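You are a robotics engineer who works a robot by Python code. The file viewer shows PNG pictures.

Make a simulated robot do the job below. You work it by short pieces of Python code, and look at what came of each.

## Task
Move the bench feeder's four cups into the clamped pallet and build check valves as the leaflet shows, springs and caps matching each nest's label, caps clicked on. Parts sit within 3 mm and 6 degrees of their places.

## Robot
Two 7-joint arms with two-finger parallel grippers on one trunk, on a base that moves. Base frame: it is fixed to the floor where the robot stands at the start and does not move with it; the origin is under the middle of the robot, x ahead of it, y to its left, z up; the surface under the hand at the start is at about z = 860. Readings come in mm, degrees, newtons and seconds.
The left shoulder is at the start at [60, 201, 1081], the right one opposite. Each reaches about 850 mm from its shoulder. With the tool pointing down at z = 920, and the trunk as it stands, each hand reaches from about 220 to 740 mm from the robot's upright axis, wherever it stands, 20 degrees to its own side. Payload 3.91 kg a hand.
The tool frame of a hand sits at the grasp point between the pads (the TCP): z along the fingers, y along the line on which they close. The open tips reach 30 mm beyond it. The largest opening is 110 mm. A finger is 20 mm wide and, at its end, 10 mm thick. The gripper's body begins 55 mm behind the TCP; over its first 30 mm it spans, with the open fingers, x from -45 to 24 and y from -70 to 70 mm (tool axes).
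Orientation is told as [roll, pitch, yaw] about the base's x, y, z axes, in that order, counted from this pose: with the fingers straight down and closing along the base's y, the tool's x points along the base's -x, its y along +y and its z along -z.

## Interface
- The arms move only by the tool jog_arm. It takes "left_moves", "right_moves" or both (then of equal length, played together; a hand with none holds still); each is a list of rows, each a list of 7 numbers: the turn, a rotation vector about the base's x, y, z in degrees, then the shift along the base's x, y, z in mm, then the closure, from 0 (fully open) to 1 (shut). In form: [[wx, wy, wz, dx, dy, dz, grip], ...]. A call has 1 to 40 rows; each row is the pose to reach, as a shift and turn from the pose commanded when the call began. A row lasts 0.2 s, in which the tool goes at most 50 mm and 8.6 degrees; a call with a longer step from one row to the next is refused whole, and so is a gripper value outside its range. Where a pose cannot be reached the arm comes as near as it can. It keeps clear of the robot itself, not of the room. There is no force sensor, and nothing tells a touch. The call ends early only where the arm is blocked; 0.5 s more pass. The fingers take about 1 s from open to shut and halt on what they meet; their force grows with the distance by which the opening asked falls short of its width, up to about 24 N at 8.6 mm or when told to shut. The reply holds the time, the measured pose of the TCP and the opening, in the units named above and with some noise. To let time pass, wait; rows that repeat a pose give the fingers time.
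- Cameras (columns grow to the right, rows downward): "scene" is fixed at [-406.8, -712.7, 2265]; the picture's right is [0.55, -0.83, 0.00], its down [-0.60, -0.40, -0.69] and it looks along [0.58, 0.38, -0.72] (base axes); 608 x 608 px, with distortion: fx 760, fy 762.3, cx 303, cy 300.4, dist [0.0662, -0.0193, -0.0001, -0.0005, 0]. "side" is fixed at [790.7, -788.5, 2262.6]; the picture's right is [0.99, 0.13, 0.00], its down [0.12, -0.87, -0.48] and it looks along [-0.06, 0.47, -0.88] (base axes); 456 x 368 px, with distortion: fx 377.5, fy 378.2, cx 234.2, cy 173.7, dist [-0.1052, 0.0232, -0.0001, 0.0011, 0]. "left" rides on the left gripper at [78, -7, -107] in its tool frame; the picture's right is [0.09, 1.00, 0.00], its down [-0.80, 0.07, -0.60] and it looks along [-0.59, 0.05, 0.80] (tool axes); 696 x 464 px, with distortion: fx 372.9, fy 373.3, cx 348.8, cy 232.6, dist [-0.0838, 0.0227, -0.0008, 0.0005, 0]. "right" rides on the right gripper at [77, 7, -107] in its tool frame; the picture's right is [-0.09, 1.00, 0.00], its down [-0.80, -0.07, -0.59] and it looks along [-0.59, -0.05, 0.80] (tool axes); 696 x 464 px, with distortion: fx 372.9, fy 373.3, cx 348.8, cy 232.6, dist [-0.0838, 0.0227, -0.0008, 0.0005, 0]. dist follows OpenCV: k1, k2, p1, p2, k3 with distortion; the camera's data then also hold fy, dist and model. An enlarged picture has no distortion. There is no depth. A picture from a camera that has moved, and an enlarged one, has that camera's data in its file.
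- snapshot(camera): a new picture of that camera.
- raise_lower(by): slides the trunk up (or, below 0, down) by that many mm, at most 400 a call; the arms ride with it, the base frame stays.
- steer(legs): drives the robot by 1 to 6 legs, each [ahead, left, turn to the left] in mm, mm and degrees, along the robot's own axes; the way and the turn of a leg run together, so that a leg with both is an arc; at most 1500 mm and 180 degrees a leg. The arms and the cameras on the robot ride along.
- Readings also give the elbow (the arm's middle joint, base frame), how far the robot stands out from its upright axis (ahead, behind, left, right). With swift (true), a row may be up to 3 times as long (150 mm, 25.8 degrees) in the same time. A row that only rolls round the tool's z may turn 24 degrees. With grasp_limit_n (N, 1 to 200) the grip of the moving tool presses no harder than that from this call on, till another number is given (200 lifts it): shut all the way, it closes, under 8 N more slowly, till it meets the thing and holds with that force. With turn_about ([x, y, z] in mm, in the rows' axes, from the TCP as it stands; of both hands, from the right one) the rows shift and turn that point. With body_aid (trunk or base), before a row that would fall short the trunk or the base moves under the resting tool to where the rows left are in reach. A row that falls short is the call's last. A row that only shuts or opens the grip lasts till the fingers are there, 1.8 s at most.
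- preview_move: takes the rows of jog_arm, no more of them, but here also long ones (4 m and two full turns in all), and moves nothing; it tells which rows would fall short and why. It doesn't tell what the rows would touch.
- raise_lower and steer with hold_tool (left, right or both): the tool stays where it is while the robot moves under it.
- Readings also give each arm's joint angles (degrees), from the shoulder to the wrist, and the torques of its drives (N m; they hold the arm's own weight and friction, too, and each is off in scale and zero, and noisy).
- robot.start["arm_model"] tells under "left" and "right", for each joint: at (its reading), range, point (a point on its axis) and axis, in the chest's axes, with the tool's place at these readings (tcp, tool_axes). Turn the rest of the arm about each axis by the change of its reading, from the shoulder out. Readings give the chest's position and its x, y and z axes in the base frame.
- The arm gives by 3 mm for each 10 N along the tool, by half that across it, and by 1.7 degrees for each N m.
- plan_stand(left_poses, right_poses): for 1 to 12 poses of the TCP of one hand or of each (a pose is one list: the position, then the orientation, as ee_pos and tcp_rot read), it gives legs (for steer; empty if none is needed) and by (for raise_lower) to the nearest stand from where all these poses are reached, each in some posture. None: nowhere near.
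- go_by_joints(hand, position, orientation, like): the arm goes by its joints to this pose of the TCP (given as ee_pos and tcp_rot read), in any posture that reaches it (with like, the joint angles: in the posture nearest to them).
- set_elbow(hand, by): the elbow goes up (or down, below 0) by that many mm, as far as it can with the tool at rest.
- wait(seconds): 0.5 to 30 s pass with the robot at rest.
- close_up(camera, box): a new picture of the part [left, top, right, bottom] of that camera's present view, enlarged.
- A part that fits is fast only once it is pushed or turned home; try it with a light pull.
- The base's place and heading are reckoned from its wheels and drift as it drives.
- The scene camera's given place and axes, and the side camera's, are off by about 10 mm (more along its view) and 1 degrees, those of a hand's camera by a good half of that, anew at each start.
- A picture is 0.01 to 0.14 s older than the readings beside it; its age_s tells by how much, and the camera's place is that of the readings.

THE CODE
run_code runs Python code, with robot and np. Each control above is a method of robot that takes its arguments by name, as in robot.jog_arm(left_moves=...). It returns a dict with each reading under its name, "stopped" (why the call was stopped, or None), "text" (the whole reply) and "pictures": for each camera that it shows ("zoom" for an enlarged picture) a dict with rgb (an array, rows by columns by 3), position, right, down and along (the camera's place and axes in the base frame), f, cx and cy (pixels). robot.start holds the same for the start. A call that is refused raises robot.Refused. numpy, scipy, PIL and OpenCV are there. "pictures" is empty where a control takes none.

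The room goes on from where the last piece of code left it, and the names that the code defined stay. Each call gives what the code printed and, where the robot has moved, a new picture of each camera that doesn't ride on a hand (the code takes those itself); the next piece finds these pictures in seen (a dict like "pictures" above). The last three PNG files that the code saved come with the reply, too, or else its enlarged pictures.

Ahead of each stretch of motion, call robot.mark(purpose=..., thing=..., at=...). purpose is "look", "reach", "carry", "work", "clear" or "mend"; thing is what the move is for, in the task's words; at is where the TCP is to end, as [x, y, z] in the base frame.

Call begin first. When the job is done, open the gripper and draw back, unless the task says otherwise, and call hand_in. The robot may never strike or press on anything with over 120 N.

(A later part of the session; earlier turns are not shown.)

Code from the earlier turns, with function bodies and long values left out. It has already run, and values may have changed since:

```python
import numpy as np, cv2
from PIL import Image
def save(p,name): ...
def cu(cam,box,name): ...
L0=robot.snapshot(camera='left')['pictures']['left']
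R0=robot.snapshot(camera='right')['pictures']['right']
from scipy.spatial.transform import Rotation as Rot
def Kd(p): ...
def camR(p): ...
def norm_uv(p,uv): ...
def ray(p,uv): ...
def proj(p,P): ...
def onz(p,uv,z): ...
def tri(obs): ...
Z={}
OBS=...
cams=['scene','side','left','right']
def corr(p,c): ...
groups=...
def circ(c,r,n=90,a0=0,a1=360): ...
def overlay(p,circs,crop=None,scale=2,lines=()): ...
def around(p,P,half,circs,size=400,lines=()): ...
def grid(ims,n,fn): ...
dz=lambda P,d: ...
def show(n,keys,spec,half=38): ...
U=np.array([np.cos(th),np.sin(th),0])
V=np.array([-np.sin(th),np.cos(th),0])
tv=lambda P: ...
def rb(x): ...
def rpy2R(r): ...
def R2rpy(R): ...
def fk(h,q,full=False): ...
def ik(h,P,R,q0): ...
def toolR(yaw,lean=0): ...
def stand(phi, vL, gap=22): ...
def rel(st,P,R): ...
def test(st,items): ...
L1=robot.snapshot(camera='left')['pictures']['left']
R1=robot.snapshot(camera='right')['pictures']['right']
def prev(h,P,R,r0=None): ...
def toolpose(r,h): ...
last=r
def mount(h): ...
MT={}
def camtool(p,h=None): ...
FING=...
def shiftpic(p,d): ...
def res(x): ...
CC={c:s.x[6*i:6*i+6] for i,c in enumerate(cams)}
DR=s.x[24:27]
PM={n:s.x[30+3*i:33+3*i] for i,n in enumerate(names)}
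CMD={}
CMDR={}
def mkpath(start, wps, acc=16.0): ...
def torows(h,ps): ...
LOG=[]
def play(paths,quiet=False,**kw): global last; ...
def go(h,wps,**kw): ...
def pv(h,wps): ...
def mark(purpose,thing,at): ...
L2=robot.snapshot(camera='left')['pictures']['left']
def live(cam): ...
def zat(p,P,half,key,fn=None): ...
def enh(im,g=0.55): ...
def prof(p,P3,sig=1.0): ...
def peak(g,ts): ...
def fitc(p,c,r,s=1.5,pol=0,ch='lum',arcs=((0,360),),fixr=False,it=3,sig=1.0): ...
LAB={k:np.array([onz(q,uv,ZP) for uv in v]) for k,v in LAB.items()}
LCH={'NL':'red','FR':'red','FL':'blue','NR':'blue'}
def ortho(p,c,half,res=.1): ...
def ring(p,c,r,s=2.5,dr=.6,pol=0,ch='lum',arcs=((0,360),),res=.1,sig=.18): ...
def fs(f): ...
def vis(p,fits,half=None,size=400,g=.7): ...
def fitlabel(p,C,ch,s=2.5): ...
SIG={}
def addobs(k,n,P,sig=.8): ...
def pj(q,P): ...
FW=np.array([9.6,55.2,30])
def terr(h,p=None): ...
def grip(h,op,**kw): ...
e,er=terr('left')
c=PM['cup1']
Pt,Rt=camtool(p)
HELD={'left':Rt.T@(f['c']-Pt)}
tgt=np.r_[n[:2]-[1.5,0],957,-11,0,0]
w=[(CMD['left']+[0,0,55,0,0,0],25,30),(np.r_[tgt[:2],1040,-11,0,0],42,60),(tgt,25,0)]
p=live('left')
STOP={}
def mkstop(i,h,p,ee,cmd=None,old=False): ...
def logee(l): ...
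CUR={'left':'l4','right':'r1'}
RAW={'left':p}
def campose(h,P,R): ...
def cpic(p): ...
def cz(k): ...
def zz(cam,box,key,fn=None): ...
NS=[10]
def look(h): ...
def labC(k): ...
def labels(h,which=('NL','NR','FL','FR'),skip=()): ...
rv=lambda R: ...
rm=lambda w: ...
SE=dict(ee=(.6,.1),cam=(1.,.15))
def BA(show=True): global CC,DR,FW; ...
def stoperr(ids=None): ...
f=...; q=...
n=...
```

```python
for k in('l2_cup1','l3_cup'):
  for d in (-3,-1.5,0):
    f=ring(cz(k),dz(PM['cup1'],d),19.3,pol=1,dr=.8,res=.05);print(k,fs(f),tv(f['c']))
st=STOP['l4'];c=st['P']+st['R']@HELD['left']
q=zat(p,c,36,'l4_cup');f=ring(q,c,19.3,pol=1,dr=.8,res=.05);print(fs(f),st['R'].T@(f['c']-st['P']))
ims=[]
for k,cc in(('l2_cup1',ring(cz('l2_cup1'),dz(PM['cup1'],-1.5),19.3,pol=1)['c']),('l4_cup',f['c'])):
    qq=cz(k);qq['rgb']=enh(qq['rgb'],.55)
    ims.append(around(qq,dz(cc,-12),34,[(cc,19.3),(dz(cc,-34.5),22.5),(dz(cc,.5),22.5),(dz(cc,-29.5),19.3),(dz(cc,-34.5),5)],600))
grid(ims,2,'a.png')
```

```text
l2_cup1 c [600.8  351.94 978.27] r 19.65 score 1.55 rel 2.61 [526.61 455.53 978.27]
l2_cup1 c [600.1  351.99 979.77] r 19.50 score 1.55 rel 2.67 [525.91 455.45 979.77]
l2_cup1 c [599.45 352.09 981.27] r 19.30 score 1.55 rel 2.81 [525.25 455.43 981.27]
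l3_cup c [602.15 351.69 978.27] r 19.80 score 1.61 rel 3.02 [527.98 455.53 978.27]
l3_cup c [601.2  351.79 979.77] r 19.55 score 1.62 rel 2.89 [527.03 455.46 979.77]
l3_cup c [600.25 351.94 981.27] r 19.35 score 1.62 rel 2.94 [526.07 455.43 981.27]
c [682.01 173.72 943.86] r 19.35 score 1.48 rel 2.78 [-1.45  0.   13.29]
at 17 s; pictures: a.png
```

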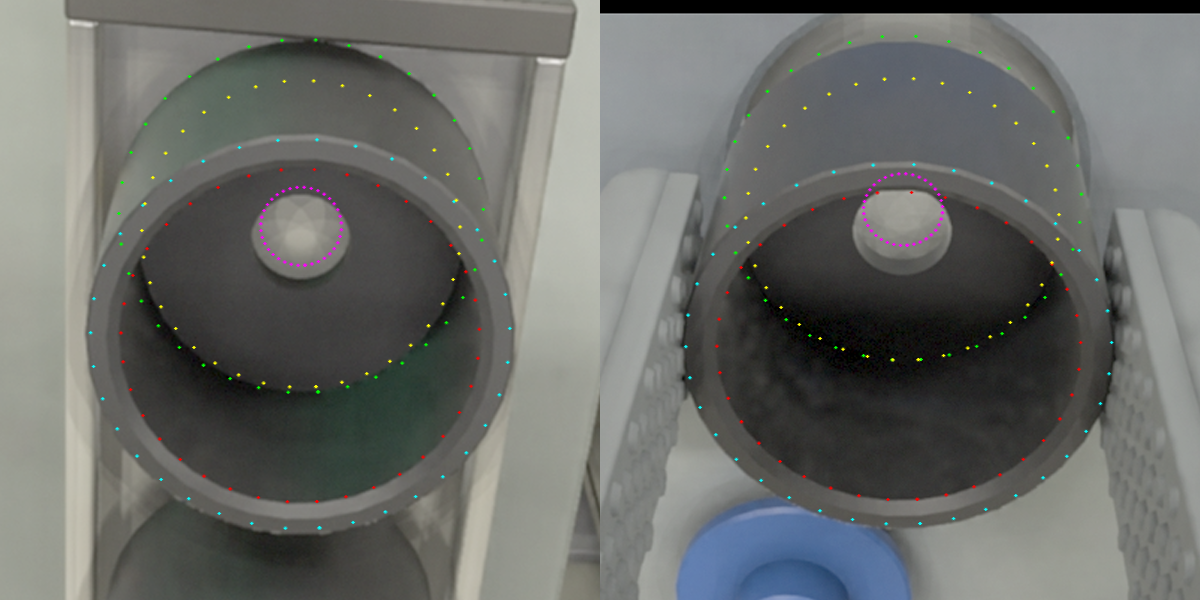

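```python
for z in (886,884,882):
    f2=ring(cz('l4_nFR'),np.r_[PM['nFR'][:2],z],23.4,dr=0,pol=-1,arcs=((110,250),));print(z,f2['c']-PM['nFR'])
for d in (-32,-33,-34):
    f2=ring(cz('l4_cup'),dz(f['c'],d),22.5,dr=0,s=1.5,pol=0,arcs=((-50,50),));print(d,f2['c']-f['c'])
```

```text
886 [-0.8  1.3 -6.4]
884 [ 0.   0.  -8.4]
882 [  0.9  -1.3 -10.4]
-32 [ -0.2   0.  -32. ]
-33 [  0.1   0.  -33. ]
-34 [  0.5   0.  -34. ]
at 17 s; pictures: none, as the robot has not moved
```

```python
d=PM['nFL'][:2]-f['c'][:2];a=CMD['left'].copy();a[:2]+=d;a[2]-=7;b=a.copy();b[2]=CMD['left'][2]-27
mark('carry','first cup into the far-left nest',b)
go('left',[(a,12,3),(b,7,0)])
print(LOG[-2][5],LOG[-1][5])
p=look('left');print(labels('left'));BA();stoperr([CUR['left']])
st=STOP[CUR['left']];c=st['P']+st['R']@HELD['left']
q=zat(p,c,40,'tmp');f=ring(q,c,19.3,pol=1,dr=.8,res=.05);print(fs(f),st['R'].T@(f['c']-st['P']),PM['nFL'])
Image.fromarray(enh(q['rgb'],.6)).save('a.png')
```

```text
left 5 rows t 18.1 cmd [685.37 173.63 930.   -11.     0.     0.  ] err [-2.57  0.67  0.2 ] [0.02 0.1  0.2 ] open 45.0 q [ 14.  17. -19. 115. -18.  40.  -2.] chest z 1080.9
[-3.21, -7.37, 0.67, -5.79, -0.09, -0.02, 0.07] [-3.35, -7.92, 0.55, -4.86, -0.1, -0.27, 0.06]
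[('FL', array([-1.04, -0.  ])), ('FR', array([-0.82,  0.79]))]
chi2 107 dof 305 [ 0.69 -0.41  0.43] [ 9.56 55.25 29.99] [(2.4, 'l1_a', 'redsprA'), (1.7, 'd_pal', 'palFR'), (1.6, 'r_pal', 'bluecapB'), (1.6, 'r1_b', 'bcoil')]
left [ 0.43 -0.   -0.06  2.64  2.69 -3.85] [0.12 0.1  0.07 0.34 0.45 1.15]
right [-0.55 -0.57 -0.15 -6.03 -4.84  4.02] [0.13 0.11 0.07 0.35 0.45 1.1 ]
l11  ee [-0.88  0.18 -0.54] [-0.01  0.02 -0.02]  cam [ 0.65 -0.45 -1.48] [ 0.08 -0.06  0.15]  cmd [ 1.7  -0.49 -0.74] [-0.03 -0.08 -0.22]
c [684.73 173.66 917.45] r 19.70 score 0.95 rel 2.10 [-1.14 -0.26 13.29] [684.68 173.91 891.9 ]
at 18 s; pictures: scene, side, a.png
```

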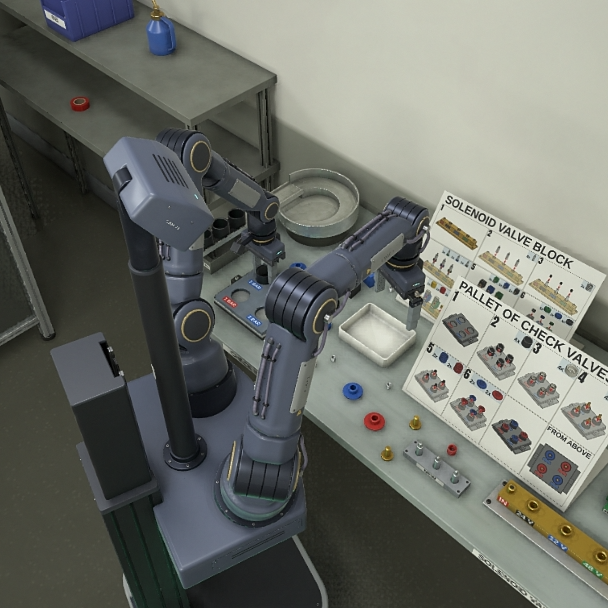

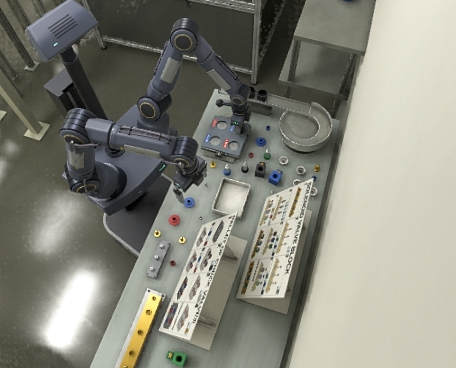

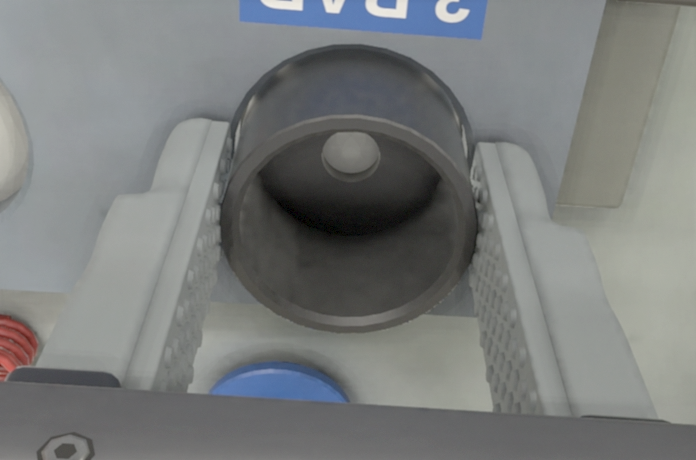

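```python
zz('scene',[160,185,265,290],'t1');zz('side',[200,70,280,150],'t2')
cs=[(PM['cup%d'%i],22.5) for i in (1,2,3,4)]
a=overlay(cz('t1'),cs,scale=1);b=overlay(cz('t2'),cs,scale=1)
Image.fromarray(np.hstack([a,np.pad(b,((0,608-b.shape[0]),(0,0),(0,0)))])).save('a.png')
```

```text
at 18 s; pictures: a.png
```

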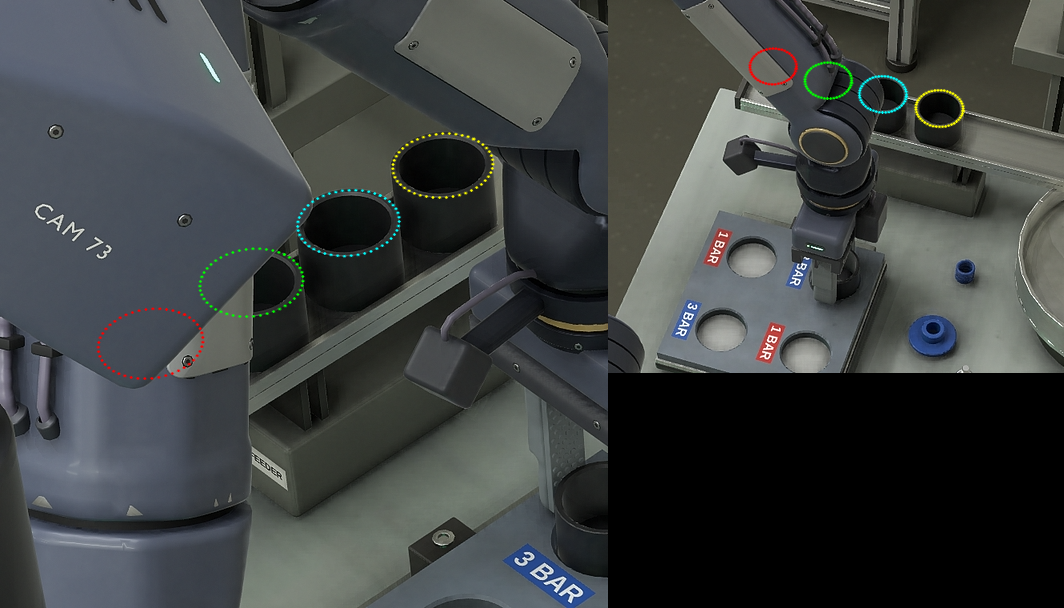

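```python
BIAS={'left':np.array([1.8,-.47,0.]),'right':np.zeros(3)}
def release_go(h,op,wps,**kw):
    a=CMD[h].copy();a[5]=op
    return play({h:np.vstack([a[None],mkpath(a,wps)])},**kw)
def P6(h,P,yaw,lean,op): return np.r_[np.array(P[:3],float)+BIAS[h],yaw,lean,op]
def to_cup(n):
    c=PM[n];up=CMD['left'].copy();up[2]=1050;up[5]=62
    tgt=P6('left',dz(c,45),-11,0,62)
    mark('clear','cup in its nest',up);grip('left',62,quiet=True)
    mark('reach','next cup on the feeder',tgt)
    go('left',[(up,40,60),(tgt+[0,0,25,0,0,0],42,40),(tgt,25,0)])
def see_cup(n):
    p=look('left');q=zat(p,PM[n],40,CUR['left']+'_cup')
    f=ring(q,np.r_[PM[n][:2],981.0],19.3,pol=1,dr=.6,s=4);print(fs(f),f['c']-PM[n]);stoperr([CUR['left']])
    grid([vis(q,[f],g=.5,size=464),p['rgb']],2,'a.png') if False else Image.fromarray(np.hstack([vis(q,[f],g=.5,size=464),p['rgb']])).save('a.png')
    return f
to_cup('cup2');f=see_cup('cup2')
```

```text
left 11 rows t 21.4 cmd [ 657.04  341.18 1025.96  -11.      0.     62.  ] err [-1.34  0.22 -0.86] [-0.08  0.12 -0.1 ] open 62.2 q [ 25.   3. -32. 102. -11.  58. -36.] chest z 1080.9
c [654.64 341.75 981.  ] r 19.30 score 2.23 rel 3.18 [-0.6   0.1   0.04]
l12  ee [-0.07  0.12 -0.16] [-0.06 -0.01 -0.03]  cam [ 0.13 -0.23  0.31] [0.12 0.03 0.06]  cmd [ 1.27 -0.11  0.71] [ 0.02 -0.13  0.07]
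at 21 s; pictures: scene, side, a.png
```

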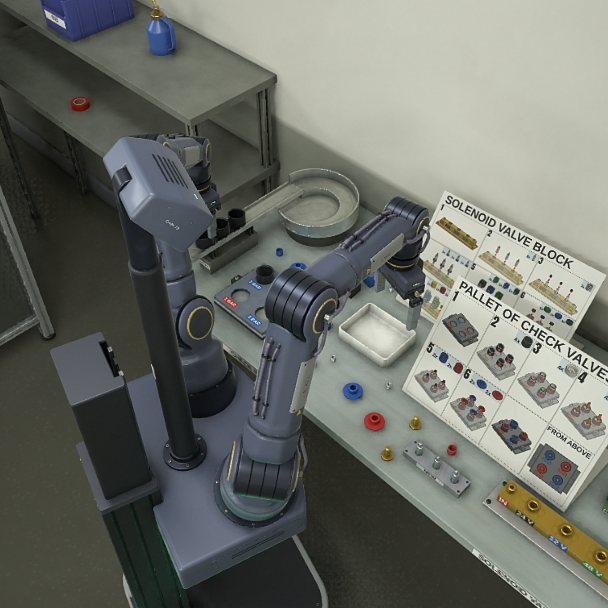

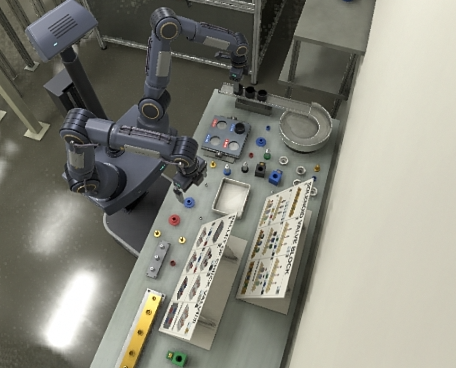

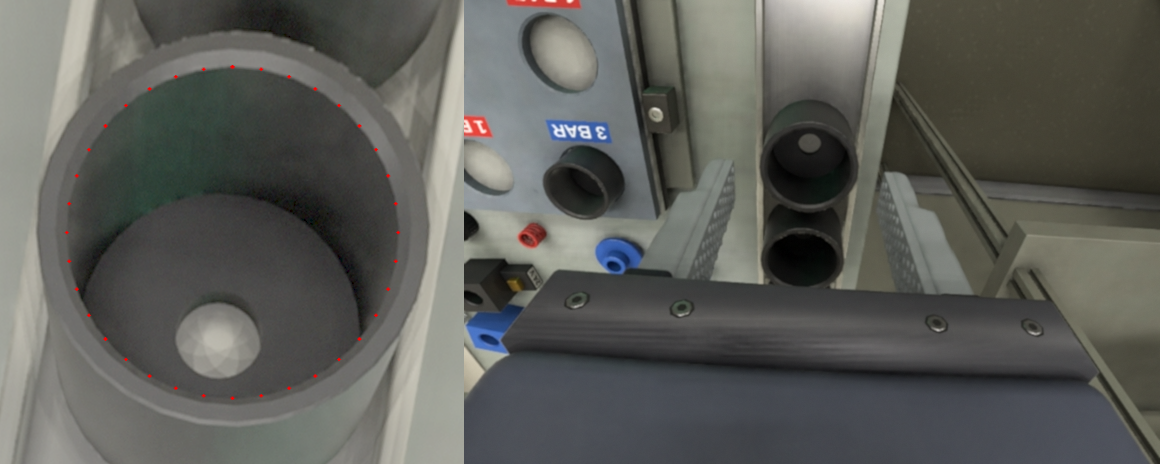

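```python
def pick_cup(f,nest,yaw=-11):
    st=STOP[CUR['left']];tgt=CMD['left'].copy();tgt[:3]+=dz(f['c'],13.3)-st['P']
    mark('reach','cup on the feeder',tgt);go('left',[(tgt,20,0)],quiet=True);grip('left',0,grasp_limit_n=18)
    n=PM[nest];t=P6('left',np.r_[n[:2],955],yaw,0,0)
    mark('carry','cup to its nest',np.r_[n[:2],930])
    a=t.copy();a[2]=1035
    go('left',[(CMD['left']+[0,0,55,0,0,0],25,30),(a,42,60),(t,25,0)])
def see_held_cup(nest):
    p=look('left');print(labels('left'));BA();stoperr([CUR['left']])
    st=STOP[CUR['left']];c=st['P']+st['R']@[0,0,13.3]
    q=zat(p,dz(c,-10),48,'tmp');f=ring(q,c,19.3,pol=1,dr=.4,s=3);print(fs(f),st['R'].T@(f['c']-st['P']),'nest',PM[nest])
    f2=ring(q,dz(f['c'],-32.7),22.5,dr=0,s=1.5,pol=0,arcs=((-50,50),));print('foot',f2['c']-f['c'])
    q['rgb']=enh(q['rgb'],.6)
    Image.fromarray(np.hstack([overlay(q,[(f['c'],f['r']),(f2['c'],22.5),(PM[nest],23.4)],scale=1),p['rgb']])).save('a.png');return f
pick_cup(f,'nFR');f=see_held_cup('nFR')
```

```text
left 1 rows t 23.6 cmd [655.91 341.64 995.01 -11.     0.     0.  ] err [-1.11 -0.24 -0.51] [ 0.12  0.08 -0.1 ] open 45.1 q [ 27.   6. -33. 105.  -9.  52. -38.] chest z 1080.9
left 13 rows t 26.6 cmd [670.88  86.63 955.   -11.     0.     0.  ] err [-1.98 -0.03  0.7 ] [ 0.12  0.08 -0.1 ] open 45.1 q [  5.  16. -11. 117. -24.  44.  18.] chest z 1080.9
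[('FL', array([-0.68,  0.57])), ('FR', array([-0.7 ,  0.59]))]
chi2 111 dof 327 [ 0.75 -0.15  0.42] [ 9.56 55.28 29.99] [(2.3, 'l1_a', 'redsprA'), (1.7, 'd_pal', 'palFR'), (1.6, 'r_pal', 'bluecapB'), (1.6, 'r1_b', 'bcoil')]
left [ 0.45 -0.02 -0.05  2.69  2.76 -3.92] [0.11 0.09 0.07 0.3  0.44 1.14]
right [-0.52 -0.56 -0.15 -6.05 -4.73  3.95] [0.13 0.11 0.07 0.35 0.44 1.09]
l13  ee [-0.43  0.28  0.17] [-0.01  0.04 -0.06]  cam [-0.57  0.6  -0.63] [ 0.09 -0.06  0.12]  cmd [ 1.55  0.32 -0.53] [-0.13 -0.04  0.04]
c [669.72  86.24 942.23] r 19.30 score 2.05 rel 3.04 [-0.41 -0.02 13.3 ] nest [668.82  87.24 892.03]
foot [ -0.1   0.  -32.7]
Traceback (most recent call last):
  File "code38", line 16, in <module>
    pick_cup(f,'nFR');f=see_held_cup('nFR')
                        ~~~~~~~~~~~~^^^^^^^
  File "code38", line 15, in see_held_cup
    Image.fromarray(np.hstack([overlay(q,[(f['c'],f['r']),(f2['c'],22.5),(PM[nest],23.4)],scale=1),p['rgb']])).save('a.png');return f
                    ~~~~~~~~~^^^^^^^^^^^^^^^^^^^^^^^^^^^^^^^^^^^^^^^^^^^^^^^^^^^^^^^^^^^^^^^^^^^^^^^^^^^^^^^^
ValueError: all the input array dimensions except for the concatenation axis must match exactly, but along dimension 0, the array at index 0 has size 460 and the array at index 1 has size 464
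at 27 s; pictures: scene, side, 142_zoom.png, 143_zoom.png, 144_zoom.png
```

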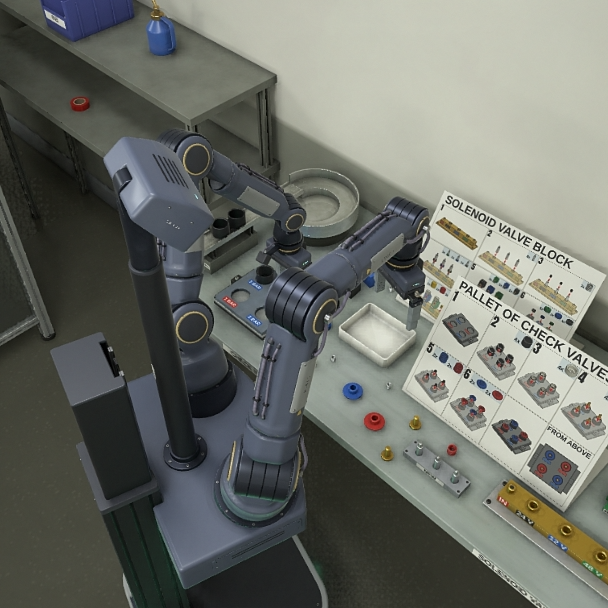

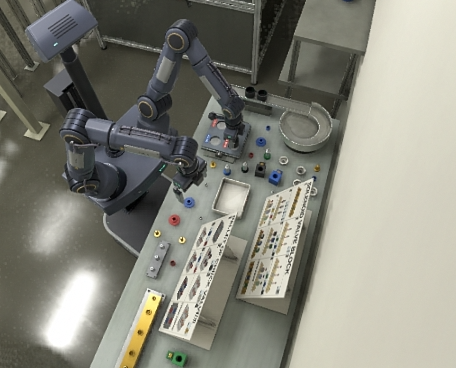

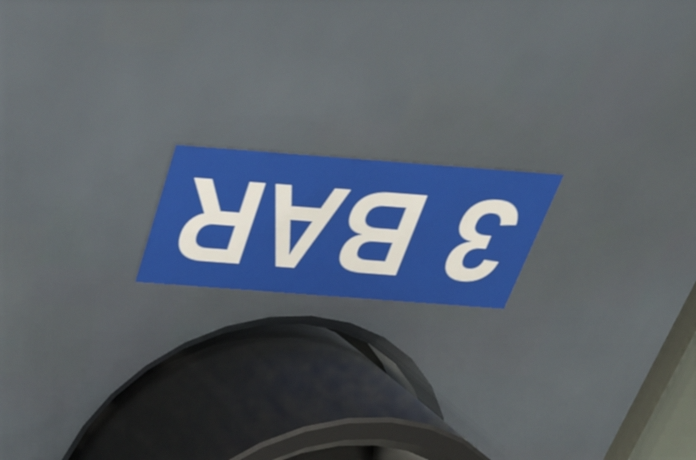

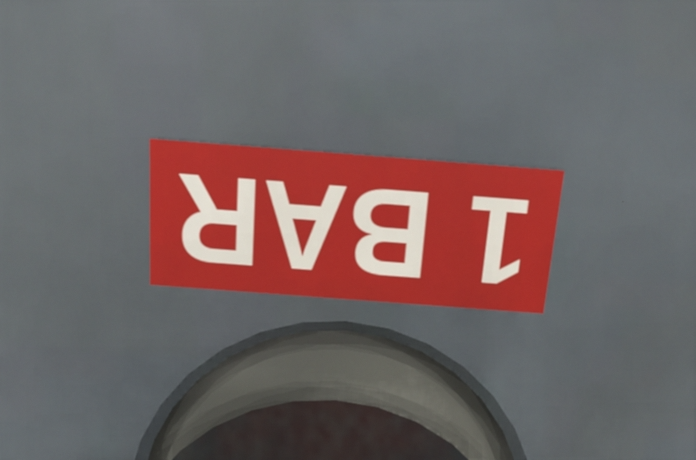

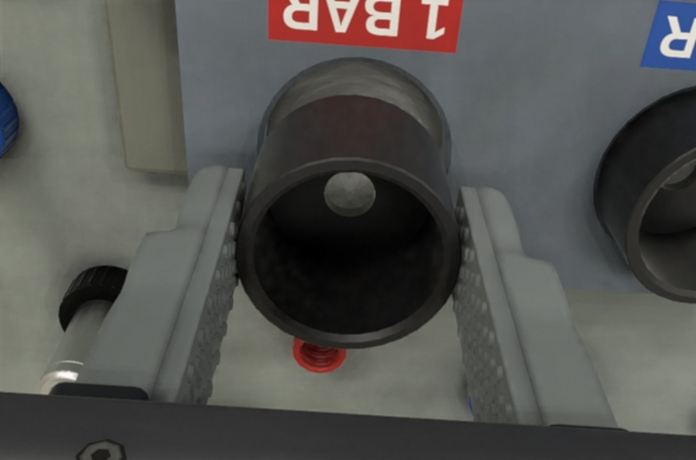

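```python
def hs(ims,fn='a.png'):
    H=max(i.shape[0] for i in ims);Image.fromarray(np.hstack([np.pad(i,((0,H-i.shape[0]),(0,0),(0,0))) for i in ims])).save(fn)
def see_held_cup(nest):
    p=look('left');print(labels('left'));BA();stoperr([CUR['left']])
    st=STOP[CUR['left']];c=st['P']+st['R']@[0,0,13.3]
    q=zat(p,dz(c,-10),48,'tmp');f=ring(q,c,19.3,pol=1,dr=.4,s=3);print(fs(f),st['R'].T@(f['c']-st['P']),'nest',PM[nest])
    f2=ring(q,dz(f['c'],-32.7),22.5,dr=0,s=1.5,pol=0,arcs=((-50,50),));print('foot',f2['c']-f['c'])
    q['rgb']=enh(q['rgb'],.6)
    hs([overlay(q,[(f['c'],f['r']),(f2['c'],22.5),(PM[nest],23.4)],scale=1),p['rgb']]);return f
def seat_ring(h,k,z=917.):
    key=CUR[h]+'_cup'+k;q=zat(RAW[h],np.r_[PM['n'+k][:2],z],32,key);f=ring(q,np.r_[PM['n'+k][:2],z],19.3,pol=1,dr=.3,s=2);print('cup',k,fs(f),f['c']-PM['n'+k]);return key,f
key,f1=seat_ring('left','FL');addobs(key,'cFL',f1['c'],1.5)
def put_cup(c,nest):
    a=CMD['left'].copy();a[:2]+=PM[nest][:2]-c[:2];a[2]-=6;b=a.copy();b[2]=CMD['left'][2]-(c[2]-916.8)
    mark('carry','cup into its nest',b);go('left',[(a,12,3),(b,7,0)]);print(LOG[-2][5],LOG[-1][5])
    assert LOG[-1][2][2]<2.5
put_cup(np.array([669.72,86.24,942.23]),'nFR')
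to_cup('cup3');f=see_cup('cup3')
```

```text
cup FL c [684.75 173.31 917.  ] r 19.30 score 1.80 rel 2.49 [ 0.3  -0.7  24.96]
left 4 rows t 27.6 cmd [669.98  87.63 929.57 -11.     0.     0.  ] err [-1.98  0.27  1.53] [ 0.22  0.06 -0.1 ] open 45.1 q [  6.  19. -12. 119. -25.  39.  19.] chest z 1081.0
[-3.69, -8.55, 0.59, -4.86, -0.19, -0.12, 0.05] [-3.52, -8.22, 0.09, -4.01, -0.25, -0.03, 0.04]
left 12 rows t 31.2 cmd [ 711.03  330.48 1027.11  -11.      0.     62.  ] err [-1.13  0.02 -0.31] [ 0.14  0.18 -0.1 ] open 62.5 q [ 27.  10. -27.  94.  -9.  61. -33.] chest z 1080.9
c [710.23 331.75 981.  ] r 19.20 score 2.26 rel 3.20 [ 1.    0.8  -1.11]
l14  ee [ 0.05 -0.06  0.12] [-0.    0.05 -0.01]  cam [-0.11  0.11 -0.24] [ 0.01 -0.1   0.02]  cmd [ 1.19 -0.08  0.43] [-0.14 -0.13  0.09]
at 31 s; pictures: scene, side, a.png
```

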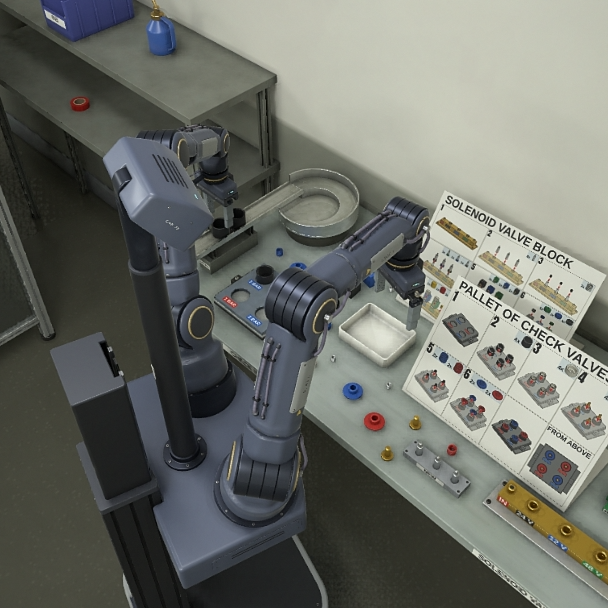

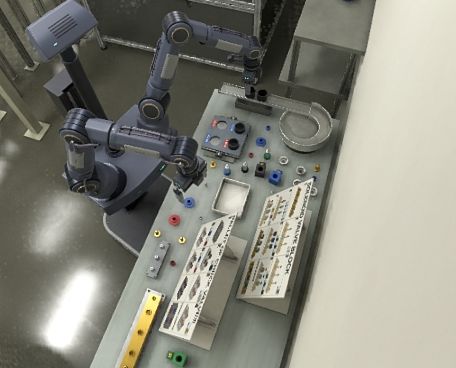

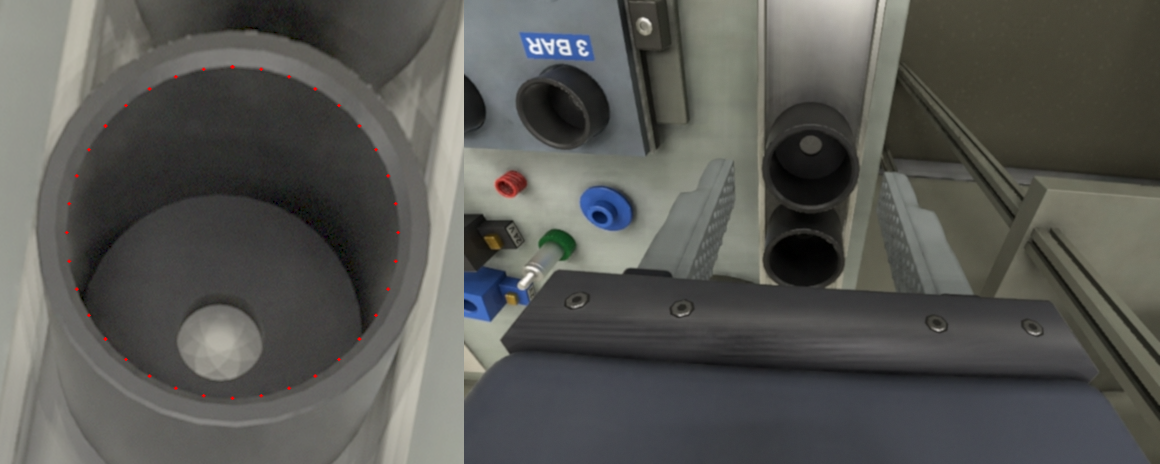

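```python
print(prev('left',np.r_[PM['nNR'][:2],930],toolR(-11,0)))
pick_cup(f,'nNR');f=see_held_cup('nNR')
```

```text
every row is in reach
left 1 rows t 33.9 cmd [711.42 331.67 994.73 -11.     0.     0.  ] err [-3.12 -0.67  0.57] [-0.04 -0.2   0.  ] open 44.9 q [ 29.  13. -27.  96.  -7.  56. -35.] chest z 1080.9
left 13 rows t 36.8 cmd [587.79 101.64 955.   -11.     0.     0.  ] err [-2.09 -1.44 -1.1 ] [-0.12 -0.08 -0.  ] open 44.9 q [  8.   4.  -6. 134. -30.  41.  25.] chest z 1080.9
[('NL', array([-0.22, -1.44])), ('NR', array([ 0.01, -0.62]))]
chi2 122 dof 348 [ 0.61 -0.41  0.43] [ 9.56 55.24 29.99] [(2.4, 'l1_a', 'redsprA'), (1.7, 'r_pal', 'bluecapB'), (1.7, 'd_pal', 'palFR'), (1.6, 'r1_b', 'bcoil')]
left [ 0.48  0.03 -0.04  2.53  2.84 -3.85] [0.11 0.08 0.07 0.28 0.43 1.14]
right [-0.53 -0.6  -0.16 -5.94 -4.8   4.1 ] [0.13 0.11 0.07 0.34 0.44 1.09]
l15  ee [-0.35 -0.9  -0.95] [-0.07 -0.01 -0.04]  cam [ 1.4   0.47 -0.44] [-0.02 -0.    0.1 ]  cmd [1.74 0.54 0.15] [ 0.05  0.07 -0.04]
c [586.07 100.99 941.55] r 19.30 score 1.80 rel 2.64 [-0.02 -0.1  13.3 ] nest [586.06 101.9  891.52]
foot [  0.2   0.  -32.7]
at 37 s; pictures: scene, side, a.png
```

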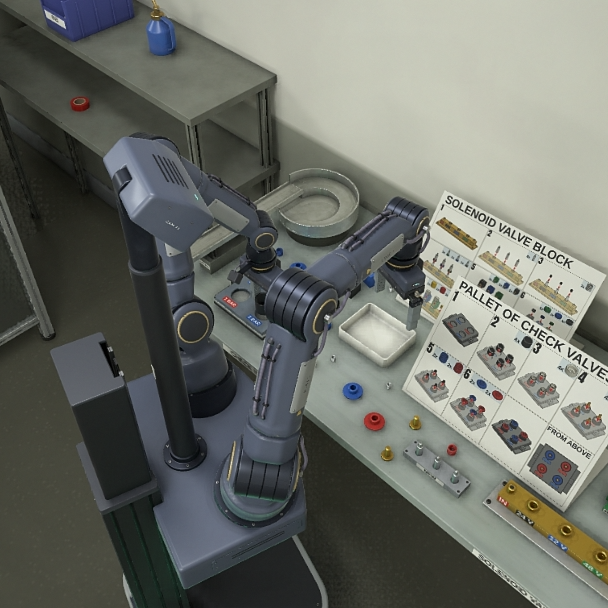

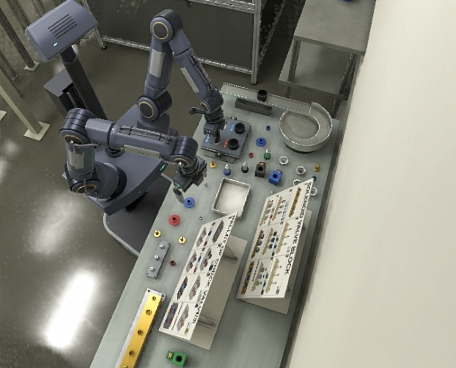

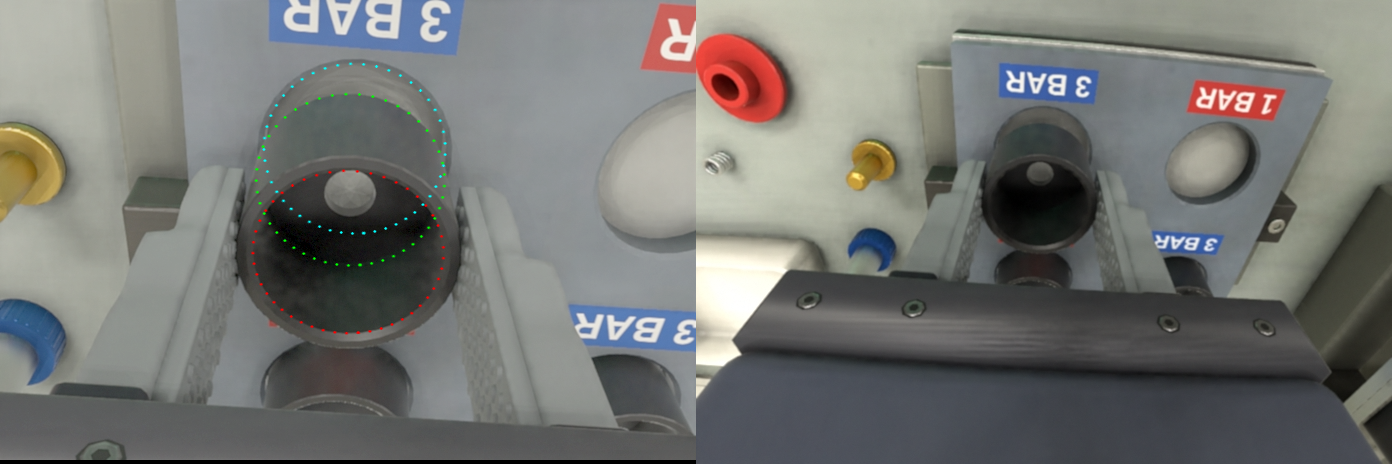

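```python
zat(RAW['left'],dz(PM['popA'],-12),28,'l15_popA');zat(RAW['left'],dz(PM['redcapA'],-8),34,'l15_redcapA')
q=zat(RAW['left'],PM['nNL'],32,'l15_nNL');f1=ring(q,PM['nNL'],23.4,dr=.2);print(fs(f1),PM['nNL']);addobs('l15_nNL','nNL',f1['c'],2)
put_cup(f['c']+[0,0,.3],'nNR')
to_cup('cup4');f=see_cup('cup4')
```

```text
c [601.59 188.74 891.53] r 23.40 score 2.67 rel 2.33 [601.69 188.74 891.53]
left 4 rows t 37.9 cmd [587.79 102.55 929.95 -11.     0.     0.  ] err [-3.09 -1.75  0.35] [0. 0. 0.] open 44.9 q [  9.   9.  -8. 135. -33.  35.  27.] chest z 1080.9
[-2.02, -5.73, 0.7, -4.31, -0.14, -0.02, 0.03] [-2.19, -6.17, 0.38, -3.65, -0.18, -0.09, 0.04]
left 13 rows t 41.7 cmd [ 766.61  320.86 1026.    -11.      0.     62.  ] err [-1.41 -0.26 -0.8 ] [-0.08  0.12  0.  ] open 62.3 q [ 29.  18. -23.  83.  -6.  65. -31.] chest z 1080.9
c [765.31 321.63 981.  ] r 19.30 score 2.34 rel 3.11 [0.5 0.3 0. ]
l16  ee [-0.12 -0.5  -0.18] [ 0.    0.05 -0.02]  cam [0.23 1.01 0.36] [-0.01 -0.09  0.04]  cmd [ 1.29 -0.24  0.62] [ 0.08 -0.07 -0.02]
at 42 s; pictures: scene, side, a.png
```

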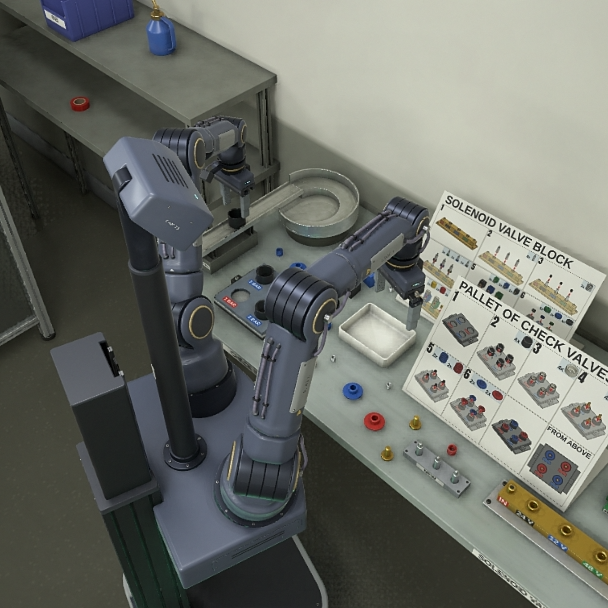

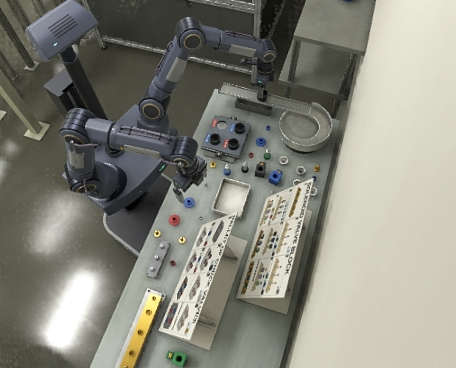

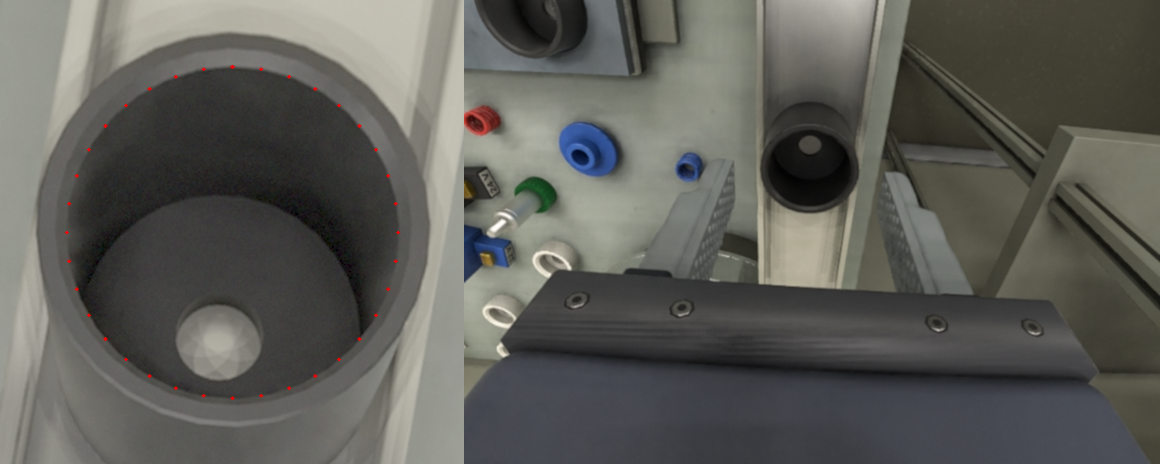

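```python
for n,hf in(('bluecapB',36),('bluesprA',20),('redsprA',20),('seat1',30)): zat(RAW['left'],dz(PM[n],-6),hf,'l16_'+n)
pick_cup(f,'nNL');f=see_held_cup('nNL')
```

```text
left 1 rows t 44.5 cmd [766.6  321.39 994.92 -11.     0.     0.  ] err [-4.    1.01  0.58] [0.02 0.1  0.  ] open 45.2 q [ 30.  21. -23.  85.  -6.  60. -32.] chest z 1080.9
left 12 rows t 47.3 cmd [603.49 188.27 955.   -11.     0.     0.  ] err [-2.49  0.03  0.1 ] [0.02 0.1  0.  ] open 45.2 q [ 16.   1. -18. 130. -26.  41.   1.] chest z 1080.9
[('NL', array([0.27, 0.13])), ('NR', array([ 0.19, -0.03]))]
chi2 125 dof 372 [ 0.62 -0.4   0.43] [ 9.56 55.24 29.99] [(2.4, 'l1_a', 'redsprA'), (1.7, 'r_pal', 'bluecapB'), (1.7, 'd_pal', 'palFR'), (1.6, 'r1_b', 'bcoil')]
left [ 0.47  0.04 -0.04  2.5   2.8  -3.85] [0.11 0.08 0.07 0.28 0.43 1.14]
right [-0.54 -0.59 -0.16 -5.95 -4.8   4.1 ] [0.13 0.11 0.07 0.34 0.43 1.09]
l17  ee [-0.26 -0.11  0.16] [-0.03  0.03 -0.05]  cam [1.04 0.51 0.33] [ 0.06 -0.06  0.05]  cmd [ 2.22 -0.14  0.06] [-0.05 -0.07 -0.05]
c [601.75 188.32 941.64] r 19.30 score 1.70 rel 2.69 [-0.51 -0.   13.3 ] nest [601.68 188.78 891.57]
foot [ -0.2   0.  -32.7]
at 47 s; pictures: scene, side, a.png
```

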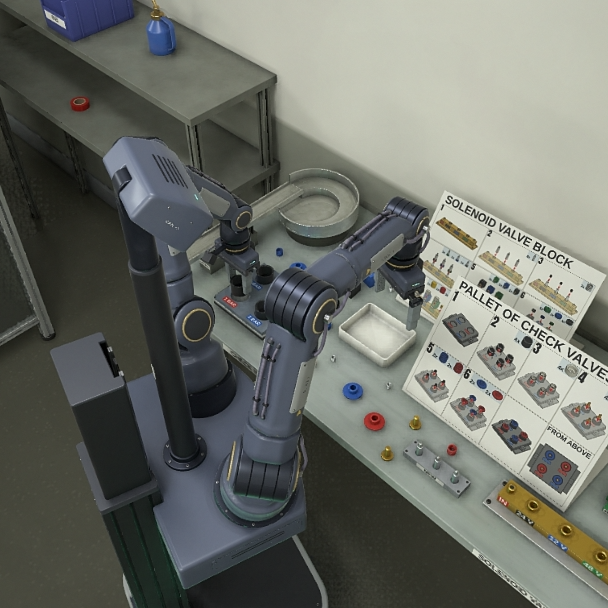

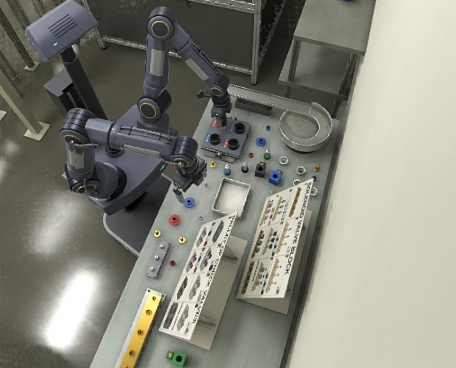

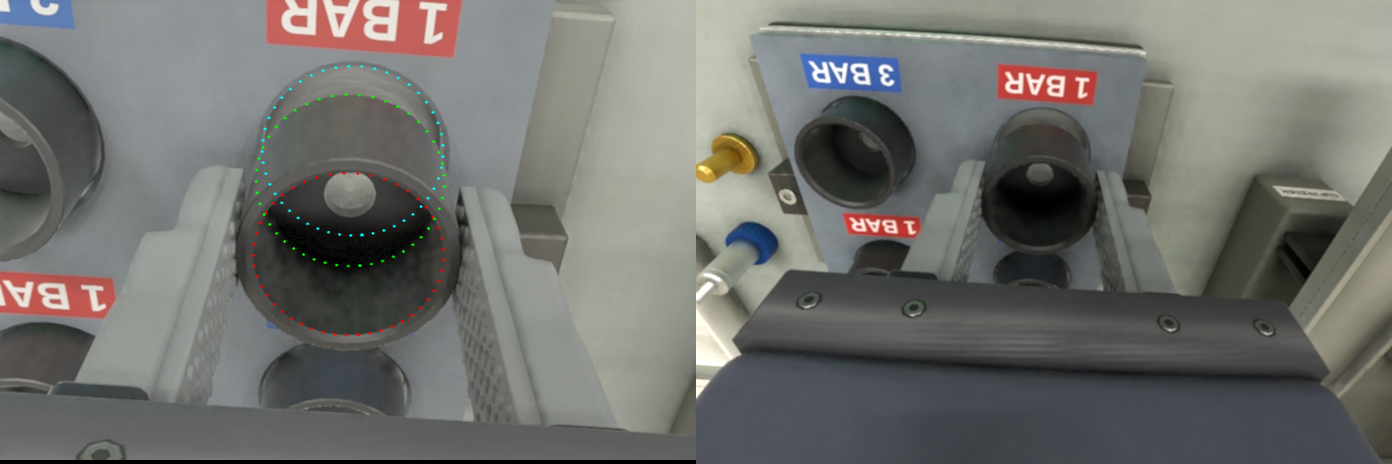

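```python
key,f1=seat_ring('left','NR');addobs(key,'cNR',f1['c'],1.5)
zat(RAW['left'],dz(PM['popA'],-12),28,'l17_popA')
put_cup(f['c']+[0,0,.3],'nNL')
# bowl rim from three cameras
rimL=[(333,106),(370,94),(417,79),(460,68),(520,61),(566,66),(620,85)]
def boxpts(x,y,z,st=5):
    g=np.stack(np.meshgrid(*[np.linspace(a,b,int(abs(b-a)/st)+2) for a,b in(x,y,z)],indexing='ij'),-1)
    m=np.zeros(g.shape[:3],bool);m[[0,-1]]=1;m[:,[0,-1]]=1;m[:,:,[0,-1]]=1;return g[m]
def cylpts(c,r,z0,z1): return np.vstack([circ([c[0],c[1],z],r,25) for z in np.linspace(z0,z1,8)])
BODY=np.vstack([boxpts((-24,24),(-54,54),(-55,-110)),boxpts((-45,-24),(-35,35),(-55,-110)),boxpts((72,115),(-28,28),(-98,-140)),cylpts((0,0),48,-110,-170),boxpts((-50,50),(-62,62),(-165,-255),12)])
def fingers(op): return np.vstack([boxpts((-10,10),(s*op/2,s*(op/2+10)),(30,8),4) for s in(1,-1)]+[boxpts((-11,11),(s*op/2,s*(op/2+16)),(8,-55)) for s in(1,-1)])
def cyld(P,c,r,z1,z0=850):
    a=np.hypot(*(P[:,:2]-c[:2]).T)-r;b=np.maximum(P[:,2]-z1,z0-P[:,2])
    return (np.hypot(np.maximum(a,0),np.maximum(b,0))+np.minimum(np.maximum(a,b),0))
def boxd(P,u,v,z):
    T=np.c_[P@U,P@V,P[:,2]];d=np.maximum(np.array([u[0],v[0],z[0]])-T,T-np.array([u[1],v[1],z[1]]))
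    return np.linalg.norm(np.maximum(d,0),axis=1)+np.minimum(d.max(1),0)
GONE=set()
def clear(ps,ignore=(),n=4):
    out={}
    for p in np.atleast_2d(ps):
        P=p[:3]+np.vstack([BODY,fingers(max(p[5],10))])@toolR(p[3],p[4]).T
        ang=np.arctan2(P[:,1]-194.5,P[:,0]-965)
        d={'bowl':cyld(P,np.array([965,194.5]),112,np.where((ang>1.5),948,970+7.2*ang)),'track':boxd(P,(495,920),(422,487),(935,957)),'fbase':boxd(P,(590,745),(425,485),(850,935)),
           'wall':1095-P@U,'pallet':boxd(P,(505,688),(158,345),(850,895)),'clampR':cyld(P,PM['clampR'],17,893),'clampL':cyld(P,PM['clampL'],17,893),'tray':boxd(P,(610,745),(-130,30),(850,890)),'rack':boxd(P,(495,540),(-440,-285),(850,915))}
        T=np.c_[P@U,P@V,P[:,2]]
        for nm,u0,v1 in(('solleaf',842,28),('chkleaf',630,-168)):
            d[nm]=np.maximum.reduce([T[:,1]-v1,(u0+(T[:,2]-860)*.575-T[:,0])*.867,T[:,2]-1128])
        for nm in PM:
            r={'seat':18.5,'pop':13,'redspr':10,'bluespr':10,'redcap':23,'bluecap':23,'gpin':15,'kpin':15,'bpin':15,'bcoil':42,'kcoil':42}.get(nm.rstrip('ABCD1234'))
            if r and nm not in GONE: d[nm]=cyld(P,PM[nm],r,PM[nm][2]+1)
        for k in LAB: d['cup'+k]=cyld(P,PM['n'+k],23,TOP[k])
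        for k,v in d.items():
            if k not in ignore: out[k]=min(out.get(k,1e9),round(float(v.min()),1))
    return sorted(out.items(),key=lambda t:t[1])[:n]
TOP={k:919 for k in LAB}
def tipP(P,zt,yaw,lean,op): return np.r_[np.r_[P[:2],zt]-30*toolR(yaw,lean)[:,2],yaw,lean,op]
for n,zt,yaw,lean,op in[('seat1',870,-100,0,50),('seat1',870,-11,0,50),('seat2',870,-11,0,50),('seat3',870,-18,0,50),('seat4',870,-15,20,50),('popD',882,22,20,28),('bluesprB',869,-11,20,34),('bluesprA',869,-11,0,34),('bluecapB',872,-11,0,36),('redsprA',869,-11,0,34),('popA',882,-11,0,28),('redcapA',872,-11,0,36)]:
    p6=tipP(PM[n],zt,yaw,lean,op);print(n,yaw,lean,clear(p6,[n]),prev('left',p6[:3],toolR(yaw,lean))[:90])
q=cz('l1_f2');ang=np.linspace(-3.1,0.5,60);rim=np.c_[965+111*np.cos(ang),194.5+111*np.sin(ang),970+7.2*ang]
hs([overlay(q,[],scale=1,lines=[rim]),overlay(cz('s_bowl'),[],scale=1,lines=[rim])])
```

```text
cup NR c [585.69 102.34 917.  ] r 19.30 score 1.54 rel 2.31 [-0.4   0.4  25.43]
left 4 rows t 48.4 cmd [603.42 188.73 929.86 -11.     0.     0.  ] err [-3.52 -0.03  1.64] [0.02 0.1  0.  ] open 45.2 q [ 18.   6. -19. 131. -26.  34.   1.] chest z 1080.9
[-2.23, -5.26, 0.75, -4.77, -0.16, -0.05, 0.04] [-1.85, -6.15, 0.13, -3.37, -0.14, -0.01, 0.04]
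seat1 -100 0 [('bowl', 13.9), ('gpin', 16.9), ('seat2', 29.1), ('kcoil', 40.1)] every row is in reach
seat1 -11 0 [('bowl', -0.8), ('bcoil', 14.3), ('kcoil', 38.6), ('gpin', 46.8)] every row is in reach
seat2 -11 0 [('bowl', 9.6), ('seat3', 11.5), ('popD', 40.7), ('bluesprB', 43.8)] every row is in reach
seat3 -18 0 [('seat2', 10.6), ('solleaf', 30.7), ('bluesprB', 38.2), ('bcoil', 41.1)] every row is in reach
seat4 -15 20 [('bluesprB', 16.2), ('solleaf', 24.9), ('seat3', 36.9), ('seat2', 49.3)] every row is in reach
popD 22 20 [('bowl', 6.3), ('bluesprB', 18.7), ('seat2', 44.7), ('wall', 53.3)] every row is in reach
bluesprB -11 20 [('popD', 7.5), ('seat4', 16.4), ('seat3', 28.1), ('seat2', 28.4)] every row is in reach
bluesprA -11 0 [('track', 5.4), ('bowl', 6.4), ('fbase', 20.8), ('bluecapB', 27.7)] every row is in reach
bluecapB -11 0 [('bowl', 22.3), ('gpin', 30.3), ('redsprA', 42.0), ('bluesprA', 42.1)] every row is in reach
redsprA -11 0 [('kcoil', 19.6), ('pallet', 25.3), ('kpin', 26.2), ('bluecapB', 27.7)] every row is in reach
popA -11 0 [('clampR', 5.5), ('pallet', 24.1), ('redcapA', 30.6), ('bpin', 43.5)] every row is in reach
redcapA -11 0 [('popA', 33.1), ('tray', 62.1), ('bpin', 66.2), ('clampR', 71.8)] every row is in reach
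at 48 s; pictures: scene, side, a.png
```

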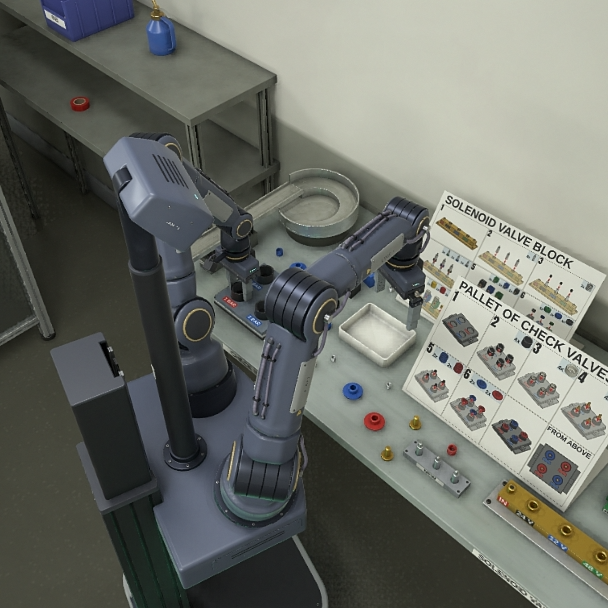

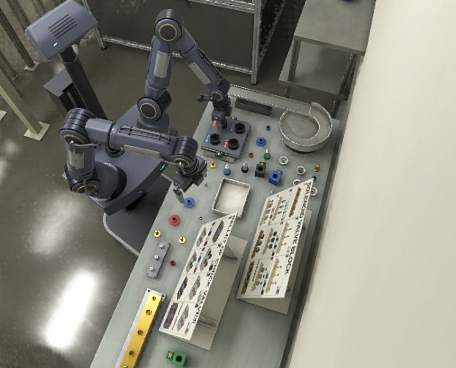

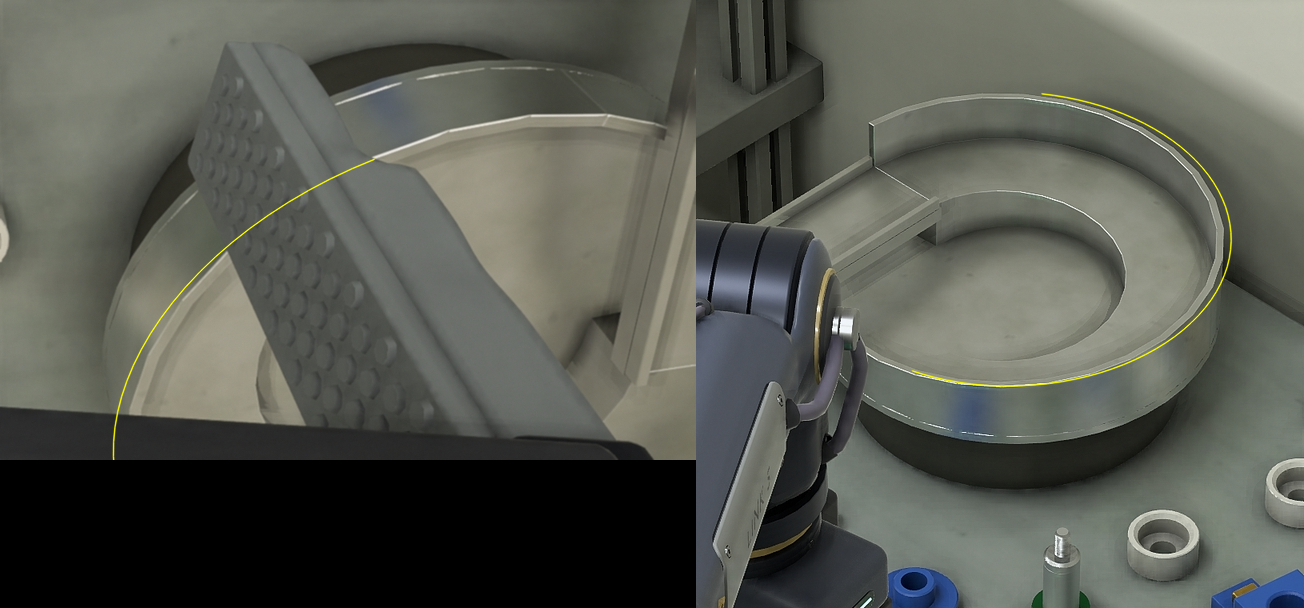

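```python
def withb(h,p): p=np.array(p,float);p[:3]+=BIAS[h];return p
def approach(h,op_rel,up_z,hover,thing,over=55,ignore=(),via=None,dry=False,what='part'):
    a=CMD[h].copy();a[5]=op_rel;up=a.copy();up[2]=up_z
    hover=withb(h,hover);top=hover.copy();top[2]=max(hover[2]+over,up_z)
    w=[(up,36,45)]+([(withb(h,via),44,60)] if via is not None else [])+[(top,44,50),(hover,24,0)]
    ps=mkpath(a,w);print(len(ps),clear(ps[2:],ignore))
    if dry: print(robot.preview_move(**{h+'_moves':torows(h,ps)})['text']);return ps
    mark('clear',what,up);grip(h,op_rel,quiet=True)
    mark('reach',thing,hover);play({h:ps})
hv=tipP(PM['seat1'],898,-100,0,50)
ps=approach('left',60,1010,hv,'first valve seat',dry=True,ignore=['cupNL'])
```

```text
19 [('gpin', 18.8), ('seat1', 22.2), ('bowl', 27.2), ('seat2', 36.0)]
every row is in reach
at 48 s; pictures: scene, side
```

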